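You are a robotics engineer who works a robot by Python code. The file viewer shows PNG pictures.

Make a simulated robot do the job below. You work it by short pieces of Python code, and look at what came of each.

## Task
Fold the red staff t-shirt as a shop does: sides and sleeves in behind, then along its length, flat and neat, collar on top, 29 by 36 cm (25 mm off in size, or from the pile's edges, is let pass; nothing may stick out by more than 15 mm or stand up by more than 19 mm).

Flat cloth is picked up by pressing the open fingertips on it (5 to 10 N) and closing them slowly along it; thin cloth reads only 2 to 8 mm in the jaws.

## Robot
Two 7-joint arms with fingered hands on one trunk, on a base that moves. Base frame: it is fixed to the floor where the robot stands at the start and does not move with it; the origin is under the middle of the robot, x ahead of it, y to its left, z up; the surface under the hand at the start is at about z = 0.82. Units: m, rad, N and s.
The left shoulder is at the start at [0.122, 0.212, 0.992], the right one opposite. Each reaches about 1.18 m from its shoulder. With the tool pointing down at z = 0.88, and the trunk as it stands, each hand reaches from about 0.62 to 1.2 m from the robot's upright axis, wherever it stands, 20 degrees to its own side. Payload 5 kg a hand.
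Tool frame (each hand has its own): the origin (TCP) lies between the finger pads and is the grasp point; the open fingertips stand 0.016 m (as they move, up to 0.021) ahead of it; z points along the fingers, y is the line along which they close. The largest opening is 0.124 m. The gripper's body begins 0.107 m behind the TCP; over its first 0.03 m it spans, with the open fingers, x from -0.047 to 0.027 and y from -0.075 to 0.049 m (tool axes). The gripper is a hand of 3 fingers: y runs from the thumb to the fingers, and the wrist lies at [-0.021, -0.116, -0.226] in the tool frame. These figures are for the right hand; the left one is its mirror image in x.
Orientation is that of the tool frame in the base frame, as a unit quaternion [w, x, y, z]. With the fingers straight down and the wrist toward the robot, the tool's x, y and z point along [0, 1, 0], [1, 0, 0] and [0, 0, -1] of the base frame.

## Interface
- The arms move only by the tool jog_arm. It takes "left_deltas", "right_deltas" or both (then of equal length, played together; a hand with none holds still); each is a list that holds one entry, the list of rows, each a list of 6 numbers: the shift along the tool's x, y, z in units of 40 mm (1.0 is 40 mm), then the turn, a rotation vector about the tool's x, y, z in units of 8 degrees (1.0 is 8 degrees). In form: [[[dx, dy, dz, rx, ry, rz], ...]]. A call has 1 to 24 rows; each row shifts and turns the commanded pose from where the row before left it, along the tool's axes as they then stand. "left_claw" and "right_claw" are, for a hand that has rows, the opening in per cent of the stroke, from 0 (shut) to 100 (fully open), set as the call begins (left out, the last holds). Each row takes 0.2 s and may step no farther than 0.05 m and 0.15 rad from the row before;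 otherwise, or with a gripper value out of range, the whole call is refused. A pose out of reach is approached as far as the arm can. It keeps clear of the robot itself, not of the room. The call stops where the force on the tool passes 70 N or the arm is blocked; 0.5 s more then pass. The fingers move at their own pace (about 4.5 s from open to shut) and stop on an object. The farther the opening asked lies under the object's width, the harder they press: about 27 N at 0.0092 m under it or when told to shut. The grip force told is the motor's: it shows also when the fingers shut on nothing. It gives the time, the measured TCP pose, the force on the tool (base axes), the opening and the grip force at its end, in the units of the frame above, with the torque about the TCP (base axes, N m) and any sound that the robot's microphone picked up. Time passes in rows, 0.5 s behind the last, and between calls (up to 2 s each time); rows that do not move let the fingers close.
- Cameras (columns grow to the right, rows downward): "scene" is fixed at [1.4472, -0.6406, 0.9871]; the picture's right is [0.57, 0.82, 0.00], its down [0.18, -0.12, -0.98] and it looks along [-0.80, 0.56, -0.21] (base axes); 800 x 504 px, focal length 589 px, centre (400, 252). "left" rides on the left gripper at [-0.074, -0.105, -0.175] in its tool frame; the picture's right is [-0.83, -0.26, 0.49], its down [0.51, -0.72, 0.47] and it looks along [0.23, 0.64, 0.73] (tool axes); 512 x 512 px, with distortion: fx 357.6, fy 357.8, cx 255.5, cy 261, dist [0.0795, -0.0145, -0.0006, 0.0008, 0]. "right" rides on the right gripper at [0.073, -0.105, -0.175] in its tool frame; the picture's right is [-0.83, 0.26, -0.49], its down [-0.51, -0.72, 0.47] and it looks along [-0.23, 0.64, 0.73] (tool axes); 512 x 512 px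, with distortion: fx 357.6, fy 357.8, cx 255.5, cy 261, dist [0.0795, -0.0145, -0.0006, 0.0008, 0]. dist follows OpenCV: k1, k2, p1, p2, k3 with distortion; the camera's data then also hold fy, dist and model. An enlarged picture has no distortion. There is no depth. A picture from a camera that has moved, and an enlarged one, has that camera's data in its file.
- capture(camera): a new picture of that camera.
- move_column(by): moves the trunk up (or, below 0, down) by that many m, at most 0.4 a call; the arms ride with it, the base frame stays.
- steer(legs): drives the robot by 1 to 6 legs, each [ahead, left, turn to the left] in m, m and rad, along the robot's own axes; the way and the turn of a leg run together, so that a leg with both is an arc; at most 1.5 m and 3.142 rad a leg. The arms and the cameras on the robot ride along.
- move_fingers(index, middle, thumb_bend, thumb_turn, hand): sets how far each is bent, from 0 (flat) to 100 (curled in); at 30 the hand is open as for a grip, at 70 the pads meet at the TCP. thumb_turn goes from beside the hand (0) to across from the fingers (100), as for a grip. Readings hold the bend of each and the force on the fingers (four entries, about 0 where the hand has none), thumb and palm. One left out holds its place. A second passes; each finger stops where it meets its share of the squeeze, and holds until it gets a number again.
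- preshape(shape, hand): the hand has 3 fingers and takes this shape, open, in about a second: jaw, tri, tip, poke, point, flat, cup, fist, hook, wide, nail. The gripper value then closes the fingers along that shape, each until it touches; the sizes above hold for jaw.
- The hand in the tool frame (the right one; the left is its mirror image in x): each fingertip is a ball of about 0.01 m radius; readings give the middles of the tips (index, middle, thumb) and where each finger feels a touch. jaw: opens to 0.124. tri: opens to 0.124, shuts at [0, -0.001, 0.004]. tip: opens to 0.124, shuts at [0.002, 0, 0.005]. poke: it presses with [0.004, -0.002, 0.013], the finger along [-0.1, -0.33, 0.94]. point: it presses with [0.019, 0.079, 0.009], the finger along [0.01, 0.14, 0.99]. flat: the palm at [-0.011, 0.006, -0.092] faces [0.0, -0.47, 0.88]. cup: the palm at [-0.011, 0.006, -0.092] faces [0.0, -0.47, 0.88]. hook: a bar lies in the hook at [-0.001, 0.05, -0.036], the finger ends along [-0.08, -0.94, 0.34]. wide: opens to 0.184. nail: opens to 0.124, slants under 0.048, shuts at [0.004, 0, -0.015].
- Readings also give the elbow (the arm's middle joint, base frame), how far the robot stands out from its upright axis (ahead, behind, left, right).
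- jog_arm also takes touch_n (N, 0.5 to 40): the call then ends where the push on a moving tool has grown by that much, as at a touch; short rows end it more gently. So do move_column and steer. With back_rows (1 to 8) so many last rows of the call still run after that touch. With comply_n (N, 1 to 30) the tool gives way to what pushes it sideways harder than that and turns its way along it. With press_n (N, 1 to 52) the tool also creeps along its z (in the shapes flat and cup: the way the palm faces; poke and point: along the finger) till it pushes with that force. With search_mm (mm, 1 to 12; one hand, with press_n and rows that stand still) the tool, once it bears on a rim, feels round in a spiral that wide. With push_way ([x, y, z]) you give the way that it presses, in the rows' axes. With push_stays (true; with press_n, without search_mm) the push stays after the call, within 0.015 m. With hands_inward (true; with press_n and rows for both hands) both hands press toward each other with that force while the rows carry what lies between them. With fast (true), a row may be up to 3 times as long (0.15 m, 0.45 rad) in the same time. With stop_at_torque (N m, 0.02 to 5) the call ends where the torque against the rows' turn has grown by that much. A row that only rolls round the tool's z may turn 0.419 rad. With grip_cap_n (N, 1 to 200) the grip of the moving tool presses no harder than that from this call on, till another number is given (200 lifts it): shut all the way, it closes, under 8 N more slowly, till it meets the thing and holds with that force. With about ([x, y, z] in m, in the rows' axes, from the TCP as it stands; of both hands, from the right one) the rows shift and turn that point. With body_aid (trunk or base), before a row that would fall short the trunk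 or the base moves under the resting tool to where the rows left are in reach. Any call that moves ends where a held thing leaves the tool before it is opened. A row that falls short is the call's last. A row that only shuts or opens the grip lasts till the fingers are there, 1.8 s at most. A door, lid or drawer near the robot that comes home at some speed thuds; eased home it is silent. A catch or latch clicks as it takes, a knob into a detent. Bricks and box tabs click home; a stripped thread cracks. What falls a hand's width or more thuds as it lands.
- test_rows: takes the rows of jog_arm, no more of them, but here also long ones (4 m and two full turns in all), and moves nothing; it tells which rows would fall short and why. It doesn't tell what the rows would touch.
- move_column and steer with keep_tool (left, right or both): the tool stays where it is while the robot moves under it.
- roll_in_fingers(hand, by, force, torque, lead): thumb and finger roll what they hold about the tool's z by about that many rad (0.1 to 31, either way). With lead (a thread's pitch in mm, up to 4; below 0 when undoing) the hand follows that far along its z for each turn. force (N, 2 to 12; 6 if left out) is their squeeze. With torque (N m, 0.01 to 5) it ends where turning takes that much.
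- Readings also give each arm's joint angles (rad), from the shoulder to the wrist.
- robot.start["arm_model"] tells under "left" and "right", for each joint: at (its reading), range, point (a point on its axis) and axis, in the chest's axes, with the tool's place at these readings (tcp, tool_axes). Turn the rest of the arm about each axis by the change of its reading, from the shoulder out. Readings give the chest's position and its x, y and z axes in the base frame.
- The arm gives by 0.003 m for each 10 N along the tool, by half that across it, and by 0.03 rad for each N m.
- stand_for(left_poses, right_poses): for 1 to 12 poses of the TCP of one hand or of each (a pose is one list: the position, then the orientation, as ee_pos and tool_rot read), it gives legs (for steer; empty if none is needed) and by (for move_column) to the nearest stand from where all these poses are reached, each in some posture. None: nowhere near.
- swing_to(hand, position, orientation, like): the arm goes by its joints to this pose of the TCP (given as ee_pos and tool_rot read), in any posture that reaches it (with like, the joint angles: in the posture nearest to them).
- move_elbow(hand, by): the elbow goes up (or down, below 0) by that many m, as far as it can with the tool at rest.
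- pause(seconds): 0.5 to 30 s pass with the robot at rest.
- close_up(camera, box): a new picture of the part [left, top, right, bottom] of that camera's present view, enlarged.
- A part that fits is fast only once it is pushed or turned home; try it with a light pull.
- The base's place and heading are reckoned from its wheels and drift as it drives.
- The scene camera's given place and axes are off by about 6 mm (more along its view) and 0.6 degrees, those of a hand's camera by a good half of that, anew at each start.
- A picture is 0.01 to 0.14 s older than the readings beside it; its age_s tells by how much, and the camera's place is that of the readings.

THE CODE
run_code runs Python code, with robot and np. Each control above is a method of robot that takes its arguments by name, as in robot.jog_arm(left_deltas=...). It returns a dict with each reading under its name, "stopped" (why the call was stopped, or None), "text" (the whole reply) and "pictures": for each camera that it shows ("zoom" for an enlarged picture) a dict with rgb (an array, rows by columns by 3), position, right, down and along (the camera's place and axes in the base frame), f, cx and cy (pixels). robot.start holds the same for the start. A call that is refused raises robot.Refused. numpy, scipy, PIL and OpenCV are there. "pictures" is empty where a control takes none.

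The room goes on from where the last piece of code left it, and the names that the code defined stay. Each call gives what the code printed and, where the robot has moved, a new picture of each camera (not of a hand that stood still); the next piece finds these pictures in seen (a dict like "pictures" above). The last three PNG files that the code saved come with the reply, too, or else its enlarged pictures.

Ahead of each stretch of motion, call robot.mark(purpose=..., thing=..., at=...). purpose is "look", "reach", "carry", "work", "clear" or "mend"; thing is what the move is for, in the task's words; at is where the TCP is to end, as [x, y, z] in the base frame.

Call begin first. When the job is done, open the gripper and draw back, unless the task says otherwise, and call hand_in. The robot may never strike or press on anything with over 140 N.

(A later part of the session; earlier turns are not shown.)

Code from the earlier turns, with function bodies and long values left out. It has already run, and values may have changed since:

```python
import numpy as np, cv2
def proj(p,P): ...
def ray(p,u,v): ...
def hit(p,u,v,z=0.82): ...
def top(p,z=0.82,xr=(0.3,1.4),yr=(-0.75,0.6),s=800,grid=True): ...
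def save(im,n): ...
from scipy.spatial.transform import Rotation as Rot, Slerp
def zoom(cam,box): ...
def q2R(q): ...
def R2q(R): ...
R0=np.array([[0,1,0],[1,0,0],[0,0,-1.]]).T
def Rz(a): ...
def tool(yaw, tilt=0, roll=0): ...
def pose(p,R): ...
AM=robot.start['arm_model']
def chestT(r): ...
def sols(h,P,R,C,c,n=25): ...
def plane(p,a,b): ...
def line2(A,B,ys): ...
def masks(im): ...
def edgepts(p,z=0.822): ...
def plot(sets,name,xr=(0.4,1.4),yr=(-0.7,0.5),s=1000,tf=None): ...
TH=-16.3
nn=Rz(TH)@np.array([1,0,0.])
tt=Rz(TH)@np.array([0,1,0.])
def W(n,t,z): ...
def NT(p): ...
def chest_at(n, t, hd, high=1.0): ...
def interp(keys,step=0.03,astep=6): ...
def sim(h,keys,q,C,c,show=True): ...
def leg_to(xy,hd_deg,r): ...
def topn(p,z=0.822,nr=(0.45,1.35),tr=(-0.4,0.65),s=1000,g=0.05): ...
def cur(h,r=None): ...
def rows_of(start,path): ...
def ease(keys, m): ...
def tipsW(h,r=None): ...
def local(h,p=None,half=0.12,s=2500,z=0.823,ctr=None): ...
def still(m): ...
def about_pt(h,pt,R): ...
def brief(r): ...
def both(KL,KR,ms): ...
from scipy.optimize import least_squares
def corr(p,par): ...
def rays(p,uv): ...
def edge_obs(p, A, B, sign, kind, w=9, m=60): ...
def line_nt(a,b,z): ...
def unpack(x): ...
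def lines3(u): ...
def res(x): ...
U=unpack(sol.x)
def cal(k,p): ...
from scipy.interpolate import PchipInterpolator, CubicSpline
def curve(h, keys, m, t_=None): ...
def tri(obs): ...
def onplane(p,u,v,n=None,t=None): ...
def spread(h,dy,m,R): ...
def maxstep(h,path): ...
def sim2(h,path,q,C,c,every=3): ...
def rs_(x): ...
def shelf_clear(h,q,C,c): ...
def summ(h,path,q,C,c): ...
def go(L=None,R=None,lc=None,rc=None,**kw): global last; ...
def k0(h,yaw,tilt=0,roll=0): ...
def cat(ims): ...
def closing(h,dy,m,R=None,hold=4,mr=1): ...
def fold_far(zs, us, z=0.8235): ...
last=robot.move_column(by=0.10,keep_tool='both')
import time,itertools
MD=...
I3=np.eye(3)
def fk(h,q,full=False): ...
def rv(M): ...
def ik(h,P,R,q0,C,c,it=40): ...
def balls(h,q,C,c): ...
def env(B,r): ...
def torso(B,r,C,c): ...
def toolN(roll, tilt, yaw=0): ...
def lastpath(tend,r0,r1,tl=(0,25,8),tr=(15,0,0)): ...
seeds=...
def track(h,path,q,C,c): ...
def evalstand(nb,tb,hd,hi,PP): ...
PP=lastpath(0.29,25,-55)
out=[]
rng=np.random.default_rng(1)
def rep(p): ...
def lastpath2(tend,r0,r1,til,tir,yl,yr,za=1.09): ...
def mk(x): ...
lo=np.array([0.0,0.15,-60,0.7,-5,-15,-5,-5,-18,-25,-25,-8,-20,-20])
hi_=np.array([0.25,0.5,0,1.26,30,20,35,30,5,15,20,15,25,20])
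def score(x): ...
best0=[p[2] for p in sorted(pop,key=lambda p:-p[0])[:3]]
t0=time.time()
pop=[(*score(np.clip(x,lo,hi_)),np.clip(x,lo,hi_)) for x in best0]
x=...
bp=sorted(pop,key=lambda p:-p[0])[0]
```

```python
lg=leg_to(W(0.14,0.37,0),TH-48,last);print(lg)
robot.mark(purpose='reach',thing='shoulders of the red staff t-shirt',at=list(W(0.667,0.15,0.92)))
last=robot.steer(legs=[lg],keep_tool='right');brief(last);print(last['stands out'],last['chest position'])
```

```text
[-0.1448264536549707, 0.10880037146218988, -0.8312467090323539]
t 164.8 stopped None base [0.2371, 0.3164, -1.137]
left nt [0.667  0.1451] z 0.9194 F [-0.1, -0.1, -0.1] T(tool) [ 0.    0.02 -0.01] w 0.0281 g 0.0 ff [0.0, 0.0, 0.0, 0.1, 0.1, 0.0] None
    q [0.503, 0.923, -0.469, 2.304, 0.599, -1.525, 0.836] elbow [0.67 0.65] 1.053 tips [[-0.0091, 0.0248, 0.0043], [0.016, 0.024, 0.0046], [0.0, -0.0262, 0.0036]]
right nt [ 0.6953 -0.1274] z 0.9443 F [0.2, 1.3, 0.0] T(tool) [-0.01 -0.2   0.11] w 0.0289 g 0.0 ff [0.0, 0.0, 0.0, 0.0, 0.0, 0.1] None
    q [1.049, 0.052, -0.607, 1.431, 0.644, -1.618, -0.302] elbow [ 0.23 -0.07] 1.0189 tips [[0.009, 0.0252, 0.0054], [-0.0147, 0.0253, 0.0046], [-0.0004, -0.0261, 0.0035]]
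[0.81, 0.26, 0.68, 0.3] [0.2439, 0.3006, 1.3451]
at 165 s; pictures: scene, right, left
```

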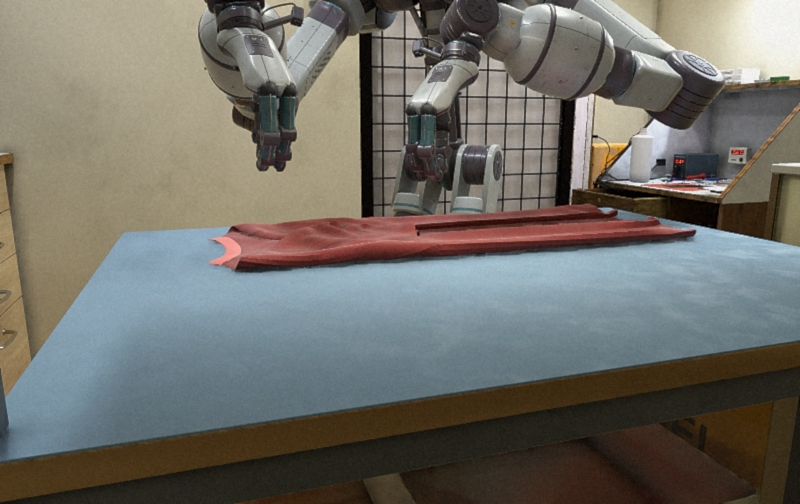

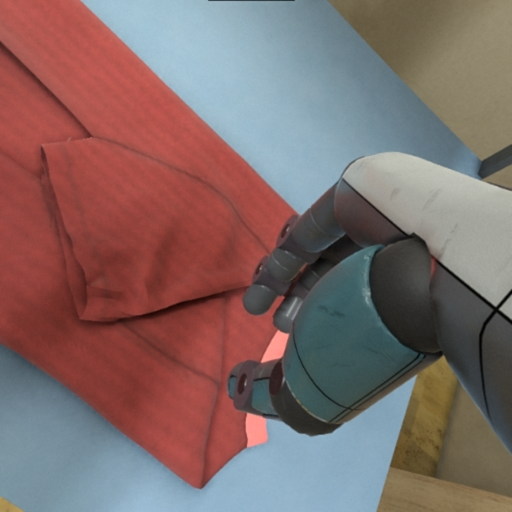

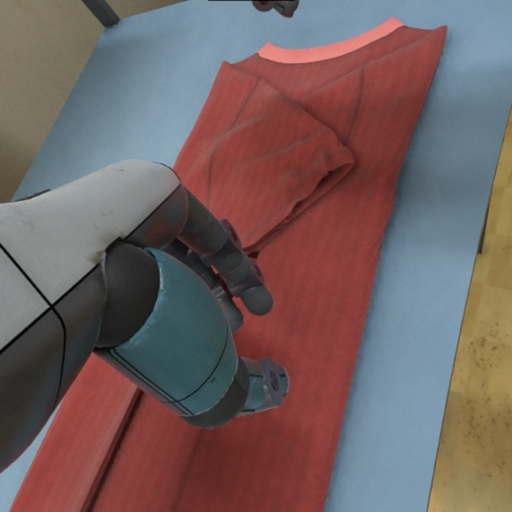

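```python
S15=dict(seen)
TH0=-16.3;n0v=Rz(TH0)@np.array([1.,0,0]);t0v=Rz(TH0)@np.array([0,1.,0])
LT=lines3(U)   # table edges in the first (scene) frame
SG={'near':n0v,'far':-n0v,'left':-t0v,'right':t0v}
ODO=np.zeros(3);CEN=0.75*n0v+0.1*t0v
def Tf(P,o=None):
    o=ODO if o is None else o
    return (np.asarray(P)-CEN)@Rz(np.degrees(o[2])).T+CEN+np.array([o[0],o[1],0])
def setframe(o):
    global ODO,TH,nn,tt,ORG
    ODO=np.array(o);TH=TH0+np.degrees(o[2]);nn=Rz(TH)@np.array([1.,0,0]);tt=Rz(TH)@np.array([0,1.,0]);ORG=Tf(np.zeros(3))
def W(n,t,z): return ORG+n*nn+t*tt+np.array([0,0,z])
def NT(p): p=np.asarray(p,float)[...,:2]-ORG[:2];return np.stack([p@nn[:2],p@tt[:2]],-1)
def cal(k,p):
    q=corr(p,U[k])
    if k=='scene':
        R_=Rz(np.degrees(ODO[2]));q['position']=Tf(q['position'])
        for a in ('right','down','along'): q[a]=R_@q[a]
    return q
def onplane(p,u,v,n=None,t=None):
    d=ray(p,u,v);a=nn if n is not None else tt;c=n if n is not None else t
    X=p['position']+d*(c-(p['position']-ORG)@a)/(d@a);return np.r_[NT(X),X[2]].round(4)
def topn(p,z=0.822,nr=(0.45,1.35),tr=(-0.4,0.65),s=1000,g=0.05):
    ns=nr[1]-np.arange(int(round((nr[1]-nr[0])*s)))/s;ts=tr[1]-np.arange(int(round((tr[1]-tr[0])*s)))/s
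    N,T=np.meshgrid(ns,ts,indexing='ij')
    P=ORG+N[...,None]*nn+T[...,None]*tt+np.array([0,0,z])
    uv=np.nan_to_num(proj(p,P),nan=-100).astype(np.float32)
    im=cv2.remap(np.ascontiguousarray(p['rgb']),uv[...,0],uv[...,1],cv2.INTER_CUBIC);o=im.copy();k=max(1,int(np.ceil(44/(g*s))))
    for x in np.arange(np.ceil(nr[0]/g)*g,nr[1],g):
        r_=int(round((nr[1]-x)*s));cv2.line(o,(0,r_),(im.shape[1],r_),(255,255,0),1)
        for I in (im,o): cv2.putText(I,'%.2f'%x,(2,r_-2),0,0.42,(255,255,255),1)
    for y in np.arange(np.ceil(tr[0]/g)*g,tr[1],g):
        c_=int(round((tr[1]-y)*s));cv2.line(o,(c_,0),(c_,im.shape[0]),(255,255,0),1)
        if round(y/g)%k==0:
            for I in (im,o): cv2.putText(I,'%.2f'%y,(c_+2,12),0,0.42,(255,255,255),1)
    return cv2.addWeighted(im,0.75,o,0.25,0)
def register(D,o0):
    ob=[]
    for k in D:
        if k=='scene':continue
        p=corr(D[k],U[k])
        for nm in SG:
            o=edge_obs(p,Tf(LT[nm][0],o0),Tf(LT[nm][1],o0),SG[nm],'t',w=12)
            if len(o)>=5: ob.append((p,nm,rays(p,o),k))
    def f(o):
        out=[]
        for p,nm,rs,k in ob:
            M=np.stack([p['right'],p['down'],p['along']],1);A,B=Tf(LT[nm][0],o),Tf(LT[nm][1],o)
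            n=M.T@np.cross(A-p['position'],B-p['position']);n/=np.linalg.norm(n[:2]);out.append(rs@n*p['f']*np.sqrt(min(1,8/len(rs))))
        return np.concatenate(out+[(o-o0)/[0.02,0.02,0.02]])
    s=least_squares(f,o0,loss='soft_l1',x_scale=0.003);print([(o[3],o[1],len(o[2])) for o in ob],s.x.round(4),np.percentile(np.abs(s.fun),[50,90]).round(2));return s.x
o0=np.r_[(-0.005*n0v-0.005*t0v)[:2],0]
setframe(register(S15,o0))
save(topn(cal('left',S15['left']),z=0.829,nr=(0.55,0.97),tr=(-0.25,0.25),s=2000,g=0.02),'a.png')
save(topn(cal('right',S15['right']),z=0.829,nr=(0.55,0.97),tr=(-0.25,0.25),s=2000,g=0.02),'b.png')
zs=zoom('scene',[200,205,320,280]);save(zs['rgb'],'c.png')
```

```text
[('right', 'far', 22), ('right', 'right', 11), ('left', 'far', 23), ('left', 'right', 7)] [-0.0012 -0.0144  0.0043] [0.78 1.61]
at 165 s; pictures: a.png, b.png, c.png
```

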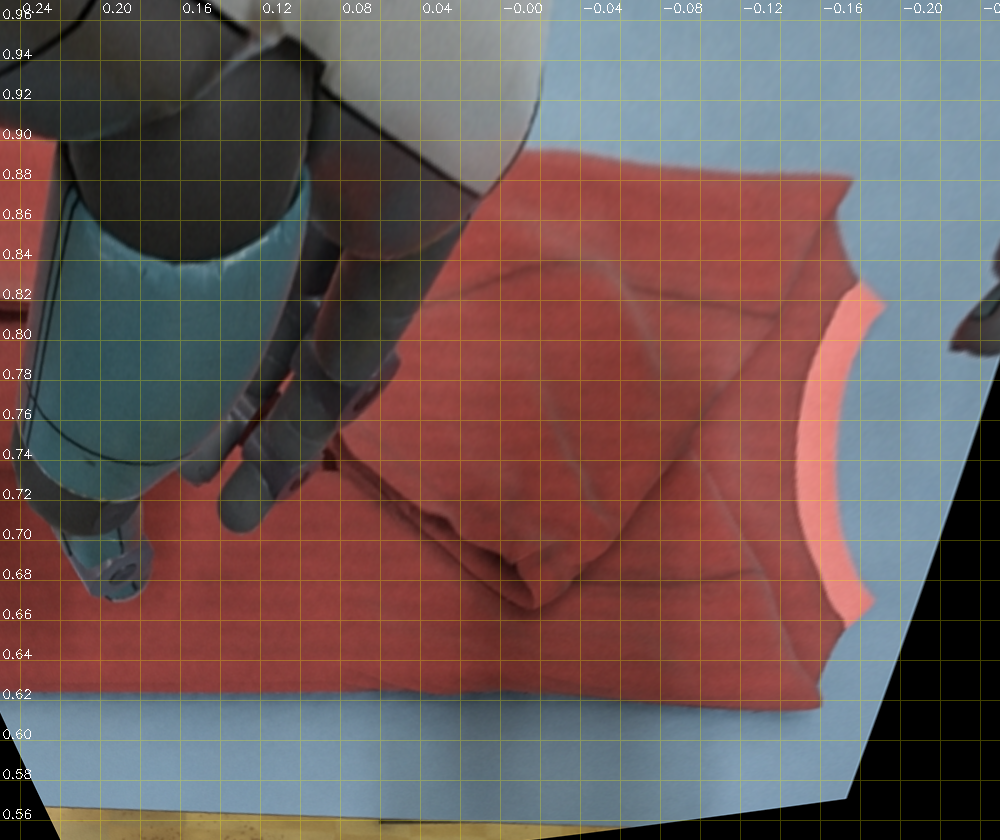

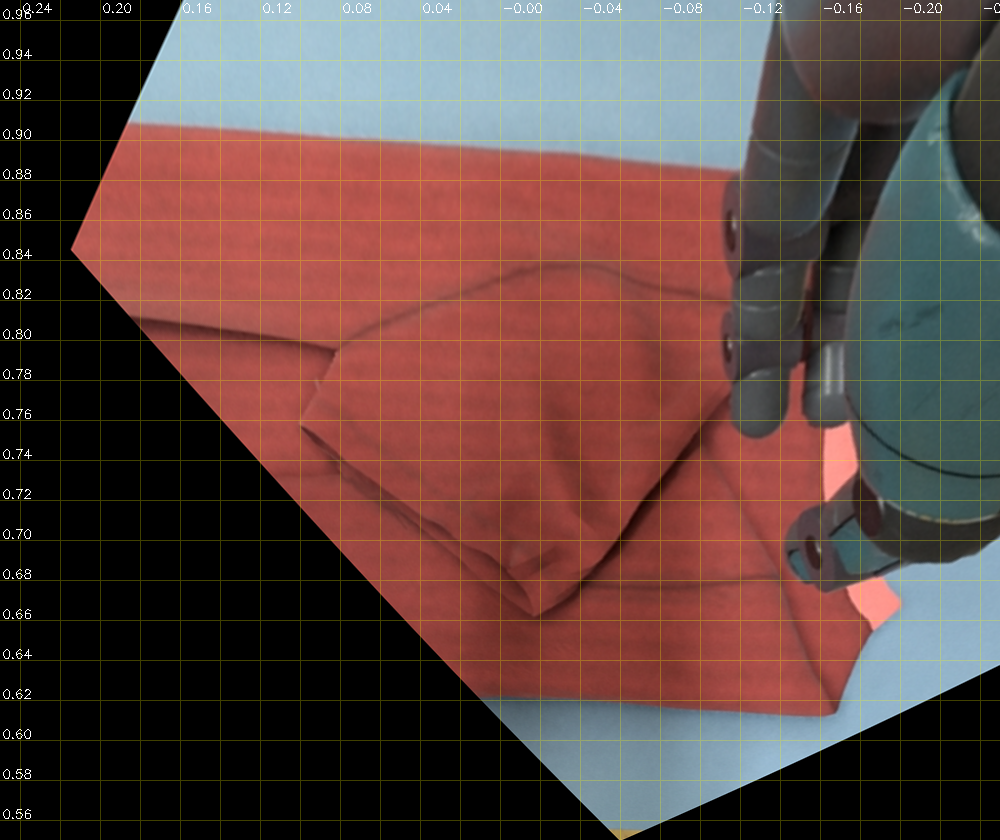

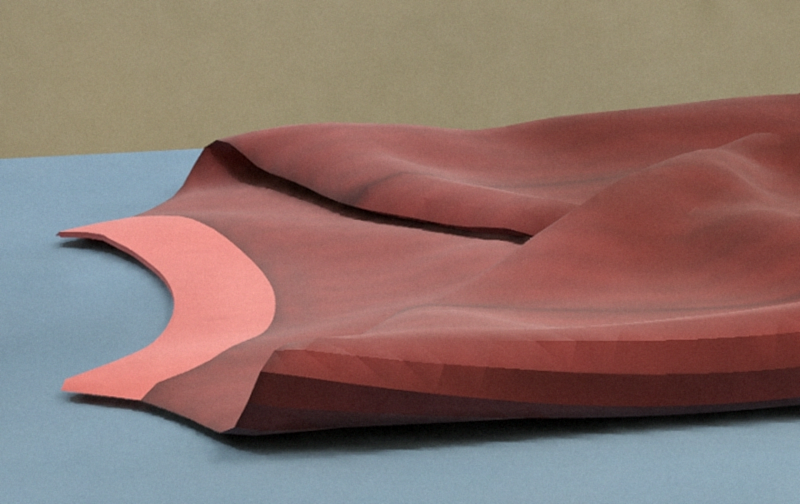

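```python
def kpath(keys,m,soft=0.45):
    # keys: (s, position, rotation); smooth in position, slerp in rotation
    s_=np.array([k[0] for k in keys]);x=np.arange(1,m+1)/m;s=np.clip((1-soft)*x+soft*(3*x*x-2*x**3),0,1)
    P=PchipInterpolator(s_,np.array([k[1] for k in keys]))(s);Rr=Slerp(s_,Rot.from_matrix([k[2] for k in keys]))(s).as_matrix()
    return list(zip(P,Rr))
def check(L,R,ql=None,qr=None,show=0):
    C,c=chestT(last);T={}
    for h,pth,q in [('left',L,ql),('right',R,qr)]:
        T[h]=track(h,pth,np.array(last[h+'_joint angles'] if q is None else q),C,c)
        if T[h] is None: print(h,'falls short');return
        print(h,{k:round(float(T[h][k]),3) for k in ('mg','sh','tb','to','el')},T[h]['qs'][-1].round(2))
        if show:
            for i in range(0,len(pth),show): print('   ',T[h]['qs'][i].round(2),NT(T[h]['B'][i][1]).round(2),T[h]['B'][i][1][2].round(2))
    a,b=T['left'],T['right'];d=(np.linalg.norm(a['B'][:,:,None]-b['B'][:,None],axis=3)-a['r'][:,None]-b['r'][None])
    print('arms %.3f'%d.min(),np.unravel_index(d.argmin(),d.shape));return a['qs'][-1],b['qs'][-1]
def test(L=None,R=None):
    a={}
    if L is not None:a['left_deltas']=[rows_of(cur('left'),L)]
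    if R is not None:a['right_deltas']=[rows_of(cur('right'),R)]
    tx=robot.test_rows(**a)['text'];print(tx.split('\n')[0] if tx.startswith('every') else tx);return tx.startswith('every')
RL0=tool(TH-12,0,27);RR0=tool(TH+3,8.7,24)
HL=W(0.872,-0.162,0.875);HR=W(0.626,-0.145,0.875)
La=kpath([(0,*cur('left')),(0.55,W(0.83,-0.02,0.915),tool(TH-28,-2,10)),(1,HL,RL0)],16)
Ra=kpath([(0,*cur('right')),(0.55,W(0.635,-0.14,0.905),tool(TH+5,4,17)),(1,HR,RR0)],16)
qq=check(La,Ra)
def foldkeys(PL,PR,tend):
    ta=tend-0.29;K={}
    for h,P,Rp,ti,yw,dn in [('left',PL,RL0,(20,0),(-18,-15),0.0),('right',PR,RR0,(33,3),(3,3),0.0)]:
        n,t=NT(P)
        K[h]=[(0,P,Rp),(0.15,W(n,t-0.005,0.95),toolN(-10,ti[0]*0.6,yw[0])),(0.3,W(n,t-0.01,1.06),toolN(-41,ti[0],yw[0])),(0.48,W(n,ta-0.06,1.09),toolN(-51,ti[0],yw[0])),(0.64,W(n,ta+0.06,1.065),toolN(-55,ti[0],yw[0])),(0.82,W(n,ta+0.18,0.96),toolN(-55,0.5*(ti[0]+ti[1]),yw[1])),(1,W(n,tend,0.868),toolN(-55,ti[1],yw[1]))]
    return K
K=foldkeys(W(0.858,-0.158,0.842),W(0.641,-0.145,0.842),0.31)
check(kpath(K['left'],24),kpath(K['right'],24),*qq,show=4)
```

```text
left {'mg': 0.252, 'sh': 0.14, 'tb': 0.134, 'to': 0.292, 'el': 0.843} [ 1.28  0.14 -0.87  0.84 -0.01 -1.66  0.94]
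right {'mg': 0.398, 'sh': 0.21, 'tb': 0.124, 'to': 0.305, 'el': 1.42} [ 0.8   0.13 -0.28  1.42  1.02 -1.42 -0.46]
arms 0.027 (np.int64(11), np.int64(2), np.int64(3))
left {'mg': 0.333, 'sh': 0.055, 'tb': 0.06, 'to': 0.316, 'el': 1.018} [-0.43  0.93  0.23  1.95 -0.3  -0.13  2.22]
    [ 1.2   0.2  -0.86  1.02 -0.01 -1.64  1.01] [0.63 0.24] 1.07
    [ 1.    0.43 -0.7   1.57 -0.04 -1.35  1.27] [0.66 0.38] 1.03
    [ 0.83  0.47 -0.55  1.79 -0.32 -1.08  1.68] [0.64 0.44] 0.99
    [ 0.48  0.72 -0.33  2.1  -0.31 -0.97  1.88] [0.62 0.61] 0.99
    [ 0.02  0.9  -0.05  2.16 -0.3  -0.69  2.11] [0.58 0.77] 1.04
    [-0.32  0.93  0.16  2.04 -0.3  -0.33  2.21] [0.53 0.85] 1.09
right {'mg': 0.081, 'sh': 0.27, 'tb': 0.068, 'to': -0.079, 'el': 1.433} [ 0.09 -0.32 -1.14  1.71 -1.17 -1.23 -0.25]
    [ 0.78  0.12 -0.3   1.43  0.96 -1.34 -0.51] [ 0.14 -0.01] 0.94
    [ 0.69  0.18 -0.39  1.83  0.62 -1.16 -0.52] [0.09 0.  ] 0.92
    [ 0.7   0.24 -0.48  2.05  0.44 -0.99 -0.73] [ 0.07 -0.01] 0.93
    [ 0.57  0.1  -0.7   2.24  0.02 -1.1  -0.7 ] [0.09 0.08] 0.89
    [ 0.33 -0.09 -0.95  2.17 -0.53 -1.12 -0.62] [0.09 0.23] 0.87
    [ 0.15 -0.24 -1.09  1.9  -0.99 -1.15 -0.39] [0.08 0.35] 0.88
arms 0.022 (np.int64(7), np.int64(0), np.int64(3))
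at 165 s; pictures: none, as the robot has not moved
```

```python
def swivel(h,q,dz):
    C,c=chestT(last);P,R=fk(h,q);Pw,Rw=C@P+c,C@R;q=np.array(q,float);z0=(C@fk(h,q,True)[2][3]+c)[2]
    for i in range(300):
        p,Rt,pts,axs=fk(h,q,True);z=(C@pts[3]+c)[2]
        if abs(z-z0)>=abs(dz):break
        J=np.r_[np.cross(axs,p-pts).T,axs.T];nv=np.linalg.svd(J)[2][-1]
        z2=(C@fk(h,q+0.01*nv,True)[2][3]+c)[2];q=ik(h,Pw,Rw,q+0.02*nv*np.sign((z2-z)*dz),C,c)[0]
    return q
def foldkeys(PL,PR,tend,tl=14,tr=35):
    ta=tend-0.29;K={}
    for h,P,Rp,ti,yw in [('left',PL,RL0,(tl,0),(-20,-15)),('right',PR,RR0,(tr,3),(3,3))]:
        n,t=NT(P);f=0.35 if h=='left' else 0.7
        K[h]=[(0,P,Rp),(0.15,W(n,t-0.005,0.95),toolN(-10,ti[0]*f,yw[0])),(0.3,W(n,t-0.01,1.06),toolN(-41,ti[0],yw[0])),(0.48,W(n,ta-0.06,1.09),toolN(-51,ti[0],yw[0])),(0.64,W(n,ta+0.06,1.065),toolN(-55,ti[0],yw[0])),(0.82,W(n,ta+0.18,0.96),toolN(-55,f*ti[0],yw[1])),(1,W(n,tend,0.868),toolN(-55,ti[1],yw[1]))]
    return K
La=kpath([(0,*cur('left')),(0.55,W(0.85,0.0,0.915),tool(TH-28,-2,10)),(1,HL,RL0)],16)
Ra=kpath([(0,*cur('right')),(0.5,W(0.63,-0.14,0.90),tool(TH+5,6,19)),(1,HR,RR0)],16)
for dz in [0.05,0.09,0.13]:
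    print('dz',dz);q=swivel('right',last['right_joint angles'],dz);print(q.round(2))
    qq=check(La,Ra,None,q);K=foldkeys(W(0.858,-0.158,0.842),W(0.641,-0.145,0.842),0.31)
    check(kpath(K['left'],24),kpath(K['right'],24),*qq)
```

```text
dz 0.05
[ 1.19  0.21 -0.88  1.43  0.88 -1.46 -0.14]
left {'mg': 0.252, 'sh': 0.121, 'tb': 0.138, 'to': 0.292, 'el': 0.843} [ 1.28  0.14 -0.87  0.84 -0.01 -1.66  0.94]
right {'mg': 0.564, 'sh': 0.212, 'tb': 0.124, 'to': 0.342, 'el': 1.42} [ 0.9   0.34 -0.59  1.42  1.27 -1.19 -0.35]
arms 0.048 (np.int64(11), np.int64(2), np.int64(3))
left {'mg': 0.347, 'sh': 0.044, 'tb': 0.061, 'to': 0.318, 'el': 1.008} [-0.41  0.89  0.25  1.95  0.04 -0.12  1.85]
right {'mg': 0.144, 'sh': 0.272, 'tb': 0.068, 'to': -0.008, 'el': 1.436} [ 0.26 -0.26 -1.25  1.71 -1.05 -1.39 -0.16]
arms 0.032 (np.int64(0), np.int64(0), np.int64(3))
dz 0.09
[ 1.29  0.27 -1.06  1.43  1.01 -1.36 -0.06]
left {'mg': 0.252, 'sh': 0.121, 'tb': 0.138, 'to': 0.292, 'el': 0.843} [ 1.28  0.14 -0.87  0.84 -0.01 -1.66  0.94]
right {'mg': 0.672, 'sh': 0.212, 'tb': 0.124, 'to': 0.346, 'el': 1.42} [ 0.99  0.44 -0.79  1.42  1.41 -1.05 -0.32]
arms 0.048 (np.int64(11), np.int64(2), np.int64(3))
left {'mg': 0.347, 'sh': 0.044, 'tb': 0.061, 'to': 0.318, 'el': 1.008} [-0.41  0.89  0.25  1.95  0.04 -0.12  1.85]
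right {'mg': 0.184, 'sh': 0.272, 'tb': 0.068, 'to': 0.054, 'el': 1.436} [ 0.41 -0.22 -1.36  1.71 -0.92 -1.53 -0.07]
arms 0.032 (np.int64(0), np.int64(0), np.int64(3))
dz 0.13
[ 1.4   0.32 -1.22  1.43  1.12 -1.25 -0.  ]
left {'mg': 0.252, 'sh': 0.121, 'tb': 0.138, 'to': 0.292, 'el': 0.843} [ 1.28  0.14 -0.87  0.84 -0.01 -1.66  0.94]
right {'mg': 0.746, 'sh': 0.212, 'tb': 0.124, 'to': 0.348, 'el': 1.42} [ 1.08  0.51 -0.97  1.42  1.53 -0.93 -0.3 ]
arms 0.048 (np.int64(11), np.int64(2), np.int64(3))
left {'mg': 0.347, 'sh': 0.044, 'tb': 0.061, 'to': 0.318, 'el': 1.008} [-0.41  0.89  0.25  1.95  0.04 -0.12  1.85]
right {'mg': 0.205, 'sh': 0.272, 'tb': 0.068, 'to': 0.098, 'el': 1.436} [ 0.55 -0.2  -1.46  1.71 -0.81 -1.64  0.03]
arms 0.032 (np.int64(0), np.int64(0), np.int64(3))
at 165 s; pictures: none, as the robot has not moved
```

```python
robot.mark(purpose='reach',thing='shoulders of the red staff t-shirt',at=list(HR))
last=robot.move_elbow(hand='right',by=0.13);brief(last);assert not last['stopped']
La=kpath([(0,*cur('left')),(0.55,W(0.85,0.0,0.915),tool(TH-28,-2,10)),(1,HL,RL0)],16)
Ra=kpath([(0,*cur('right')),(0.5,W(0.63,-0.14,0.90),tool(TH+5,6,19)),(1,HR,RR0)],16)
check(La,Ra);assert test(La,Ra)
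go(La,Ra,30,30);brief(last)
```

```text
t 166.2 stopped None base [0.2371, 0.3165, -1.137]
left nt [0.664  0.1599] z 0.9197 F [-0.2, -0.3, 0.0] T(tool) [ 0.01  0.04 -0.02] w 0.0281 g 0.0 ff [0.1, 0.0, 0.0, 0.0, 0.0, 0.0] None
    q [0.501, 0.923, -0.471, 2.304, 0.599, -1.524, 0.834] elbow [0.67 0.66] 1.0541 tips [[-0.0091, 0.0248, 0.0043], [0.016, 0.024, 0.0046], [0.0, -0.0262, 0.0036]]
right nt [ 0.6911 -0.1132] z 0.9454 F [0.0, 1.1, 0.5] T(tool) [-0.06 -0.16  0.11] w 0.0289 g 0.0 ff [0.0, 0.1, 0.0, 0.1, 0.1, 0.0] None
    q [1.384, 0.312, -1.203, 1.429, 1.107, -1.271, -0.01] elbow [ 0.19 -0.17] 1.146 tips [[0.009, 0.0252, 0.0054], [-0.0147, 0.0253, 0.0046], [-0.0004, -0.0261, 0.0035]]
left {'mg': 0.252, 'sh': 0.121, 'tb': 0.138, 'to': 0.292, 'el': 0.838} [ 1.28  0.13 -0.87  0.84 -0.01 -1.66  0.94]
right {'mg': 0.739, 'sh': 0.212, 'tb': 0.124, 'to': 0.348, 'el': 1.418} [ 1.07  0.5  -0.95  1.42  1.52 -0.95 -0.31]
arms 0.048 (np.int64(11), np.int64(2), np.int64(3))
every row is in reach
t 170.5 stopped None base [0.2371, 0.3165, -1.137]
left nt [ 0.872  -0.1625] z 0.8744 F [-0.1, -0.2, -0.2] T(tool) [-0.01  0.05 -0.02] w 0.035 g 0.0 ff [0.1, 0.0, 0.0, 0.0, 0.1, 0.1] None
    q [1.279, 0.127, -0.857, 0.829, -0.023, -1.658, 0.932] elbow [0.62 0.2 ] 1.1049 tips [[-0.0091, 0.0293, 0.0053], [0.0162, 0.0282, 0.0044], [-0.0006, -0.0282, 0.0041]]
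right nt [ 0.6261 -0.144 ] z 0.8741 F [0.1, 0.0, 0.3] T(tool) [ 0.02 -0.02  0.02] w 0.0353 g 0.1 ff [0.0, 0.0, 0.0, 0.1, 0.0, 0.0] None
    q [1.068, 0.503, -0.948, 1.419, 1.52, -0.946, -0.311] elbow [ 0.06 -0.16] 1.0521 tips [[0.0082, 0.028, 0.0044], [-0.0146, 0.0283, 0.0049], [0.0, -0.029, 0.004]]
at 171 s; pictures: scene, right, left
```

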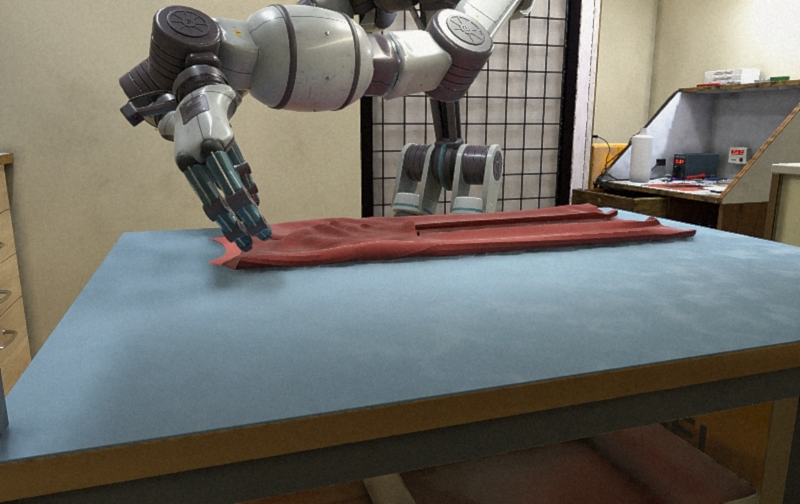

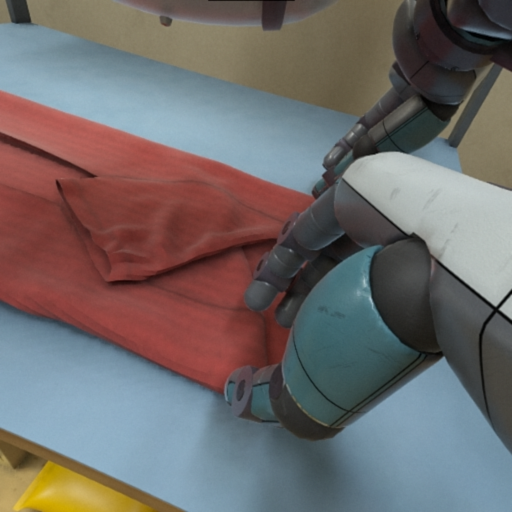

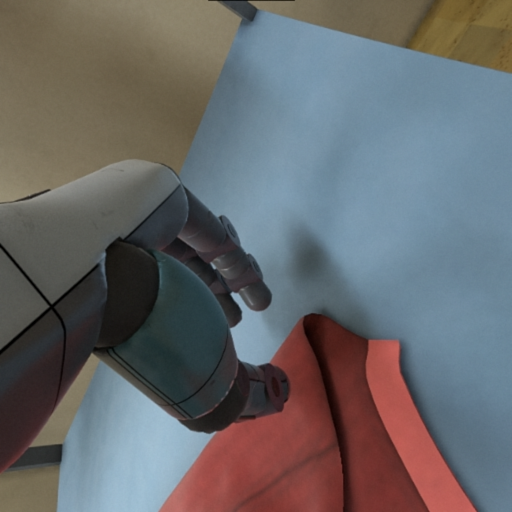

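```python
S16=dict(seen)
save(cat([local('left',cal('left',S16['left']),z=0.827,half=0.1,s=3200),local('right',cal('right',S16['right']),z=0.827,half=0.1,s=3200)]),'loc.png')
print(np.c_[NT(tipsW('left')),tipsW('left')[:,2]].round(4),np.c_[NT(tipsW('right')),tipsW('right')[:,2]].round(4))
K=foldkeys(W(0.858,-0.158,0.842),W(0.641,-0.145,0.842),0.32)
Lf=kpath(K['left'],23);Rf=kpath(K['right'],23);test([K['left'][0][1:]]+Lf,[K['right'][0][1:]]+Rf)
```

```text
[[ 0.8995 -0.1742  0.8655]
 [ 0.903  -0.1523  0.8778]
 [ 0.8447 -0.1554  0.8705]] [[ 0.6533 -0.1333  0.8778]
 [ 0.6563 -0.1538  0.8682]
 [ 0.598  -0.1439  0.866 ]]
every row is in reach
at 171 s; pictures: scene, loc.png
```

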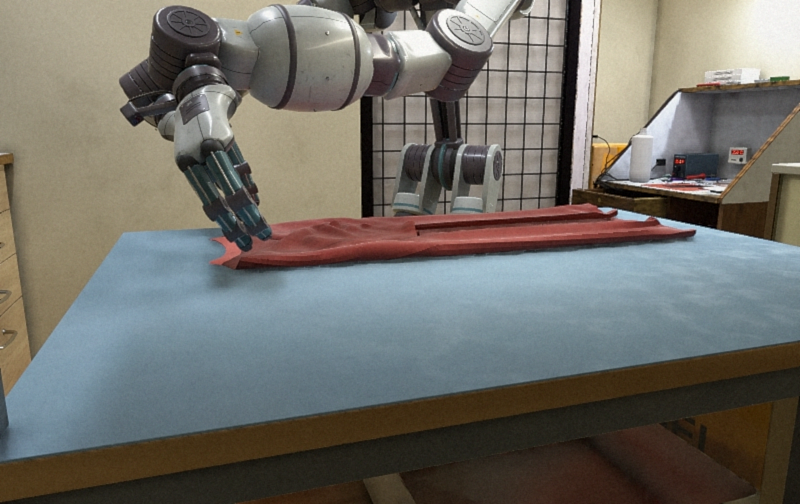

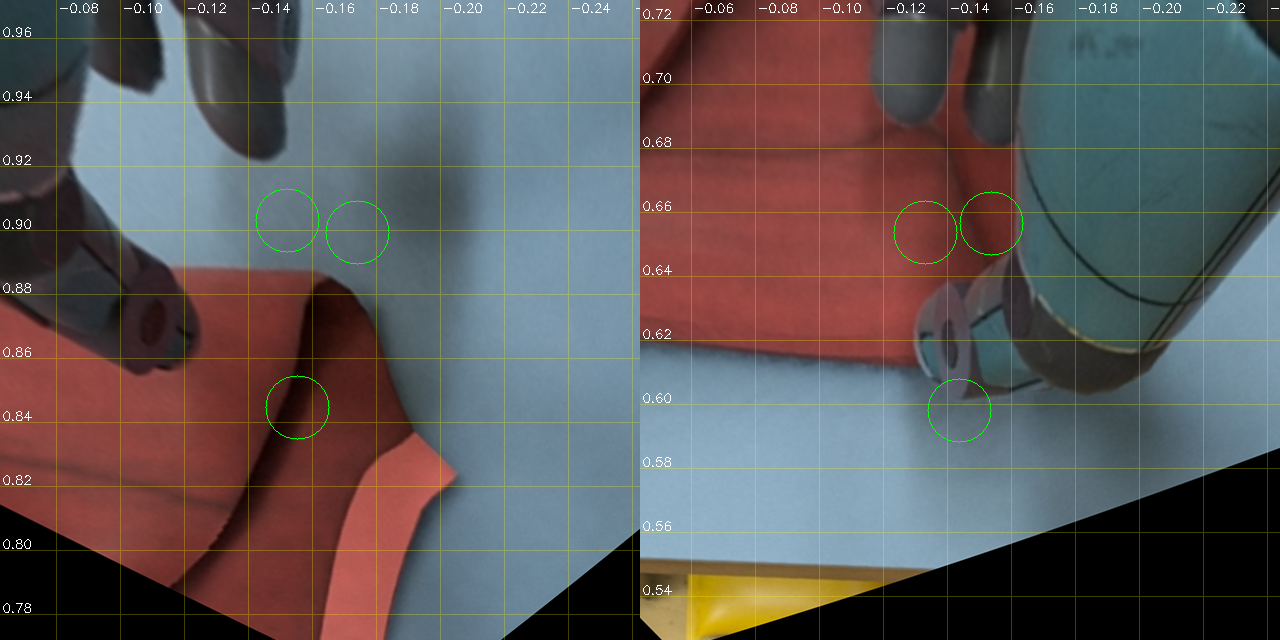

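```python
robot.mark(purpose='reach',thing='shoulders of the red staff t-shirt',at=list(W(0.624,-0.137,0.84)))
go(kpath([(0,*cur('left')),(0.5,W(0.874,-0.151,0.862),RL0),(1,W(0.874,-0.150,0.847),RL0)],5),kpath([(0,*cur('right')),(0.5,W(0.624,-0.138,0.86),RR0),(1,W(0.624,-0.137,0.845),RR0)],5))
brief(last);T0={h:q2R(last[h+'_tool_rot']).T@last[h+'_wrist_torque'] for h in ['left','right']}
PW=[-0.43,-0.05,0.9]
last=robot.jog_arm(left_deltas=still(6),right_deltas=still(6),press_n=7,push_way=PW);brief(last)
zl=zoom('left',[170,250,370,450]);zr=zoom('right',[160,250,360,450]);zs=zoom('scene',[190,195,320,285])
```

```text
t 172.6 stopped None base [0.2371, 0.3165, -1.137]
left nt [ 0.874  -0.1491] z 0.8466 F [-0.2, 0.0, -0.1] T(tool) [-0.04  0.02 -0.01] w 0.0376 g 0.0 ff [0.0, 0.1, 0.0, 0.0, 0.1, 0.0] None
    q [1.239, 0.147, -0.853, 0.848, -0.033, -1.632, 0.953] elbow [0.62 0.22] 1.089 tips [[-0.0097, 0.0278, 0.0039], [0.0162, 0.0282, 0.0044], [-0.0006, -0.0282, 0.0041]]
right nt [ 0.6245 -0.1372] z 0.845 F [0.0, 0.1, 0.3] T(tool) [ 0.01 -0.04  0.02] w 0.0353 g 0.1 ff [0.1, 0.0, 0.0, 0.0, 0.0, 0.1] None
    q [1.038, 0.487, -0.953, 1.393, 1.511, -0.929, -0.339] elbow [ 0.06 -0.15] 1.04 tips [[0.0082, 0.028, 0.0044], [-0.0146, 0.0283, 0.0049], [0.0, -0.029, 0.004]]
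t 174.1 stopped None base [0.2371, 0.3165, -1.137]
left nt [ 0.8741 -0.1497] z 0.8457 F [0.7, -0.1, 8.8] T(tool) [-0.24 -0.07 -0.1 ] w 0.0372 g 0.0 ff [8.5, 0.0, 0.0, 0.1, 0.0, 0.1] [[-0.0125, 0.0288, 0.0161], None, None]
    q [1.237, 0.145, -0.855, 0.843, -0.042, -1.623, 0.96] elbow [0.62 0.22] 1.0878 tips [[-0.0084, 0.0276, 0.0043], [0.0162, 0.0282, 0.0044], [0.0002, -0.0306, 0.0049]]
right nt [ 0.6237 -0.1371] z 0.8412 F [-0.5, -0.9, 6.7] T(tool) [ 0.16 -0.04  0.05] w 0.0369 g 0.0 ff [0.0, 0.0, 0.0, 0.1, 6.0, 0.0] [None, None, [-0.0067, -0.0312, 0.0147]]
    q [1.037, 0.483, -0.953, 1.382, 1.511, -0.93, -0.346] elbow [ 0.06 -0.15] 1.039 tips [[0.0082, 0.028, 0.0044], [-0.015, 0.0291, 0.0048], [0.0004, -0.0299, 0.0034]]
at 174 s; pictures: scene, right, left, 221_zoom.png, 222_zoom.png, 223_zoom.png
```

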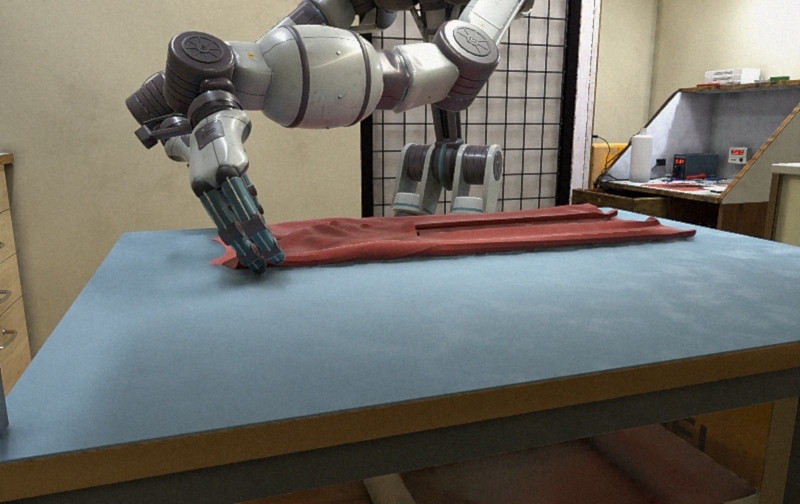

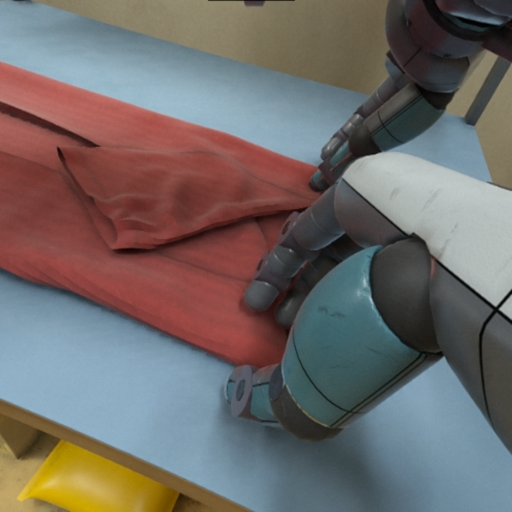

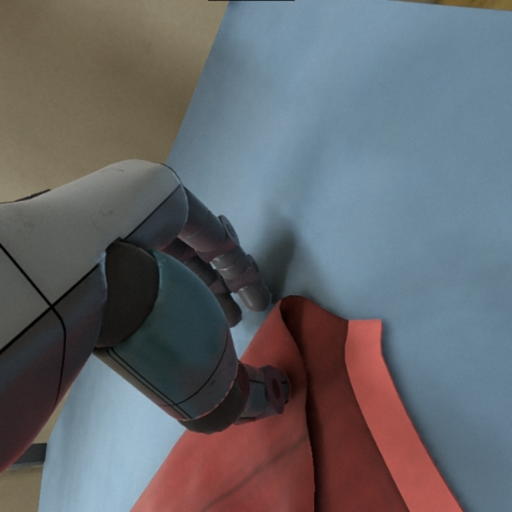

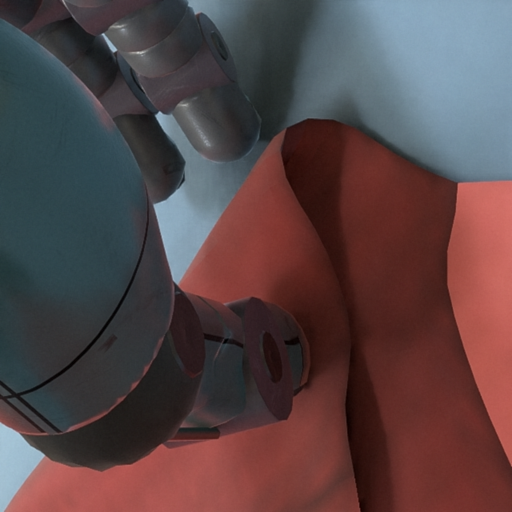

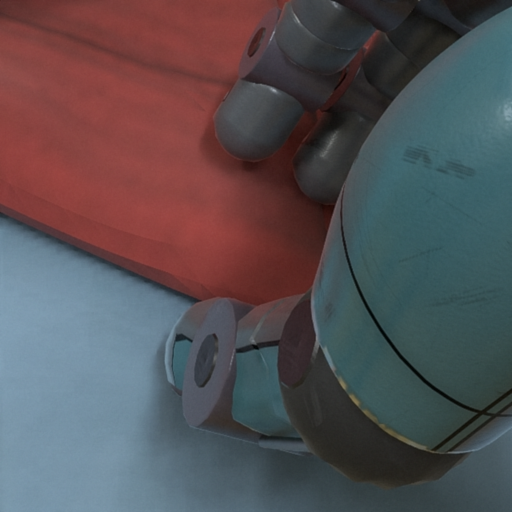

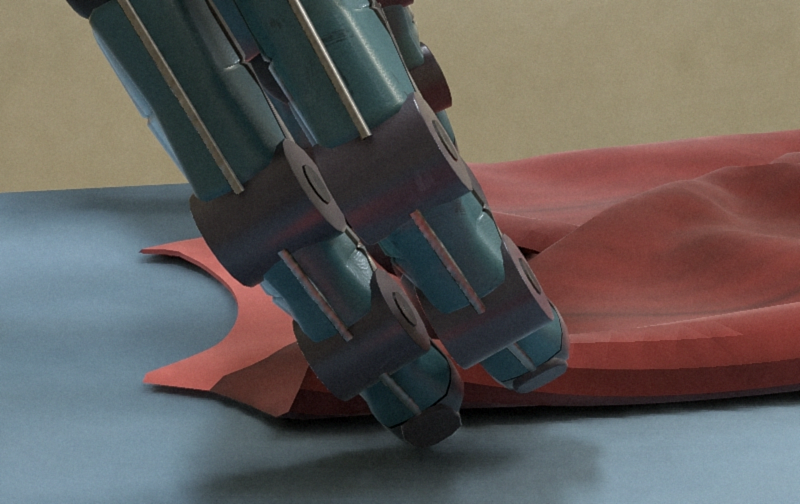

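```python
RL1=tool(TH-12,3.2,27);RR1=tool(TH+3,6.5,24)
Lp=ease([cur('left'),about_pt('left',np.array([-0.0125,0.029,0.016]),RL1)],2);Rp=ease([cur('right'),about_pt('right',np.array([-0.007,-0.031,0.015]),RR1)],2)
robot.mark(purpose='work',thing='pinch the shoulders of the red staff t-shirt',at=list(W(0.637,-0.137,0.84)))
go(Lp+Lp[-1:]*2,Rp+Rp[-1:]*2,press_n=7,push_way=PW);brief(last)
```

```text
t 175.3 stopped None base [0.2371, 0.3165, -1.137]
left nt [ 0.8726 -0.1491] z 0.8453 F [0.4, 1.1, 7.2] T(tool) [-0.1   0.05 -0.09] w 0.0372 g 0.1 ff [4.6, 0.0, 0.0, 0.0, 0.0, 0.0] [[-0.0136, 0.0299, 0.0162], None, None]
    q [1.227, 0.148, -0.871, 0.866, -0.068, -1.63, 0.984] elbow [0.62 0.22] 1.0839 tips [[-0.0092, 0.0289, 0.0047], [0.0162, 0.0282, 0.0044], [0.0001, -0.0281, 0.0028]]
right nt [ 0.6255 -0.1363] z 0.8413 F [-0.3, -0.6, 5.7] T(tool) [ 0.09 -0.1   0.07] w 0.0369 g 0.0 ff [0.0, 0.0, 0.0, 0.0, 3.7, 0.0] [None, None, [-0.0073, -0.0315, 0.0146]]
    q [1.051, 0.478, -0.965, 1.379, 1.494, -0.942, -0.314] elbow [ 0.06 -0.15] 1.0419 tips [[0.0082, 0.028, 0.0044], [-0.0154, 0.0285, 0.0053], [-0.0002, -0.03, 0.0045]]
at 175 s; pictures: scene
```

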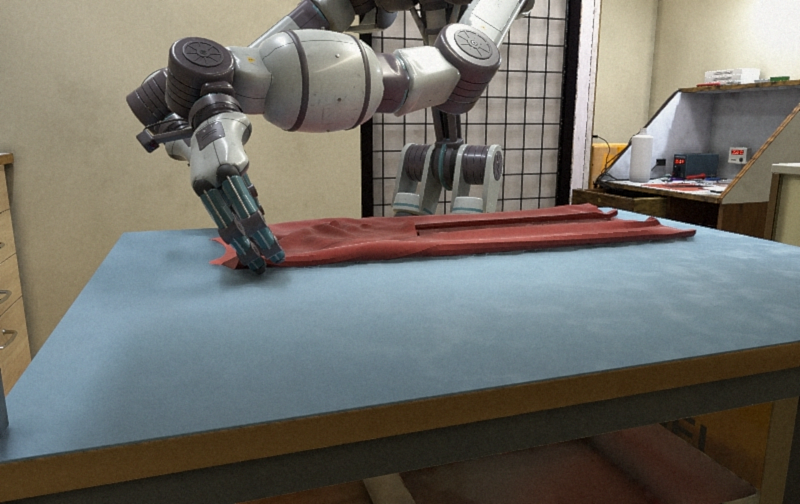

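```python
RL2=tool(TH-12,1.5,27);RR2=tool(TH+3,9.5,24)
go(closing('left',-0.012,5,RL2,1,5),closing('right',0.012,5,RR2,1,5),11,11,press_n=7,push_way=PW);brief(last)
zl=zoom('left',[170,250,370,450]);zr=zoom('right',[160,250,360,450]);zs=zoom('scene',[190,195,320,285])
```

```text
t 177.0 stopped None base [0.2371, 0.3165, -1.137]
left nt [ 0.8622 -0.1466] z 0.8449 F [2.0, -0.6, 6.5] T(tool) [-0.16 -0.02 -0.07] w 0.0114 g 2.3 ff [6.3, 0.1, 0.1, 0.0, 0.1, 0.0] [[-0.0133, 0.0135, 0.0151], None, None]
    q [1.218, 0.148, -0.866, 0.888, -0.061, -1.656, 0.972] elbow [0.62 0.22] 1.08 tips [[-0.0081, 0.0118, 0.0041], [0.0167, 0.0132, 0.004], [0.0005, -0.0107, 0.0023]]
right nt [ 0.6382 -0.1357] z 0.8396 F [0.6, 0.6, 6.3] T(tool) [-0.08 -0.12 -0.  ] w 0.0137 g 3.6 ff [0.0, 0.0, 0.0, 0.1, 0.0, 0.0] None
    q [1.035, 0.457, -0.946, 1.356, 1.513, -0.911, -0.374] elbow [ 0.07 -0.14] 1.036 tips [[0.0077, 0.0107, 0.0024], [-0.0147, 0.0136, 0.0034], [0.0014, -0.0097, 0.0014]]
at 178 s; pictures: scene, right, left, 228_zoom.png, 229_zoom.png, 230_zoom.png
```

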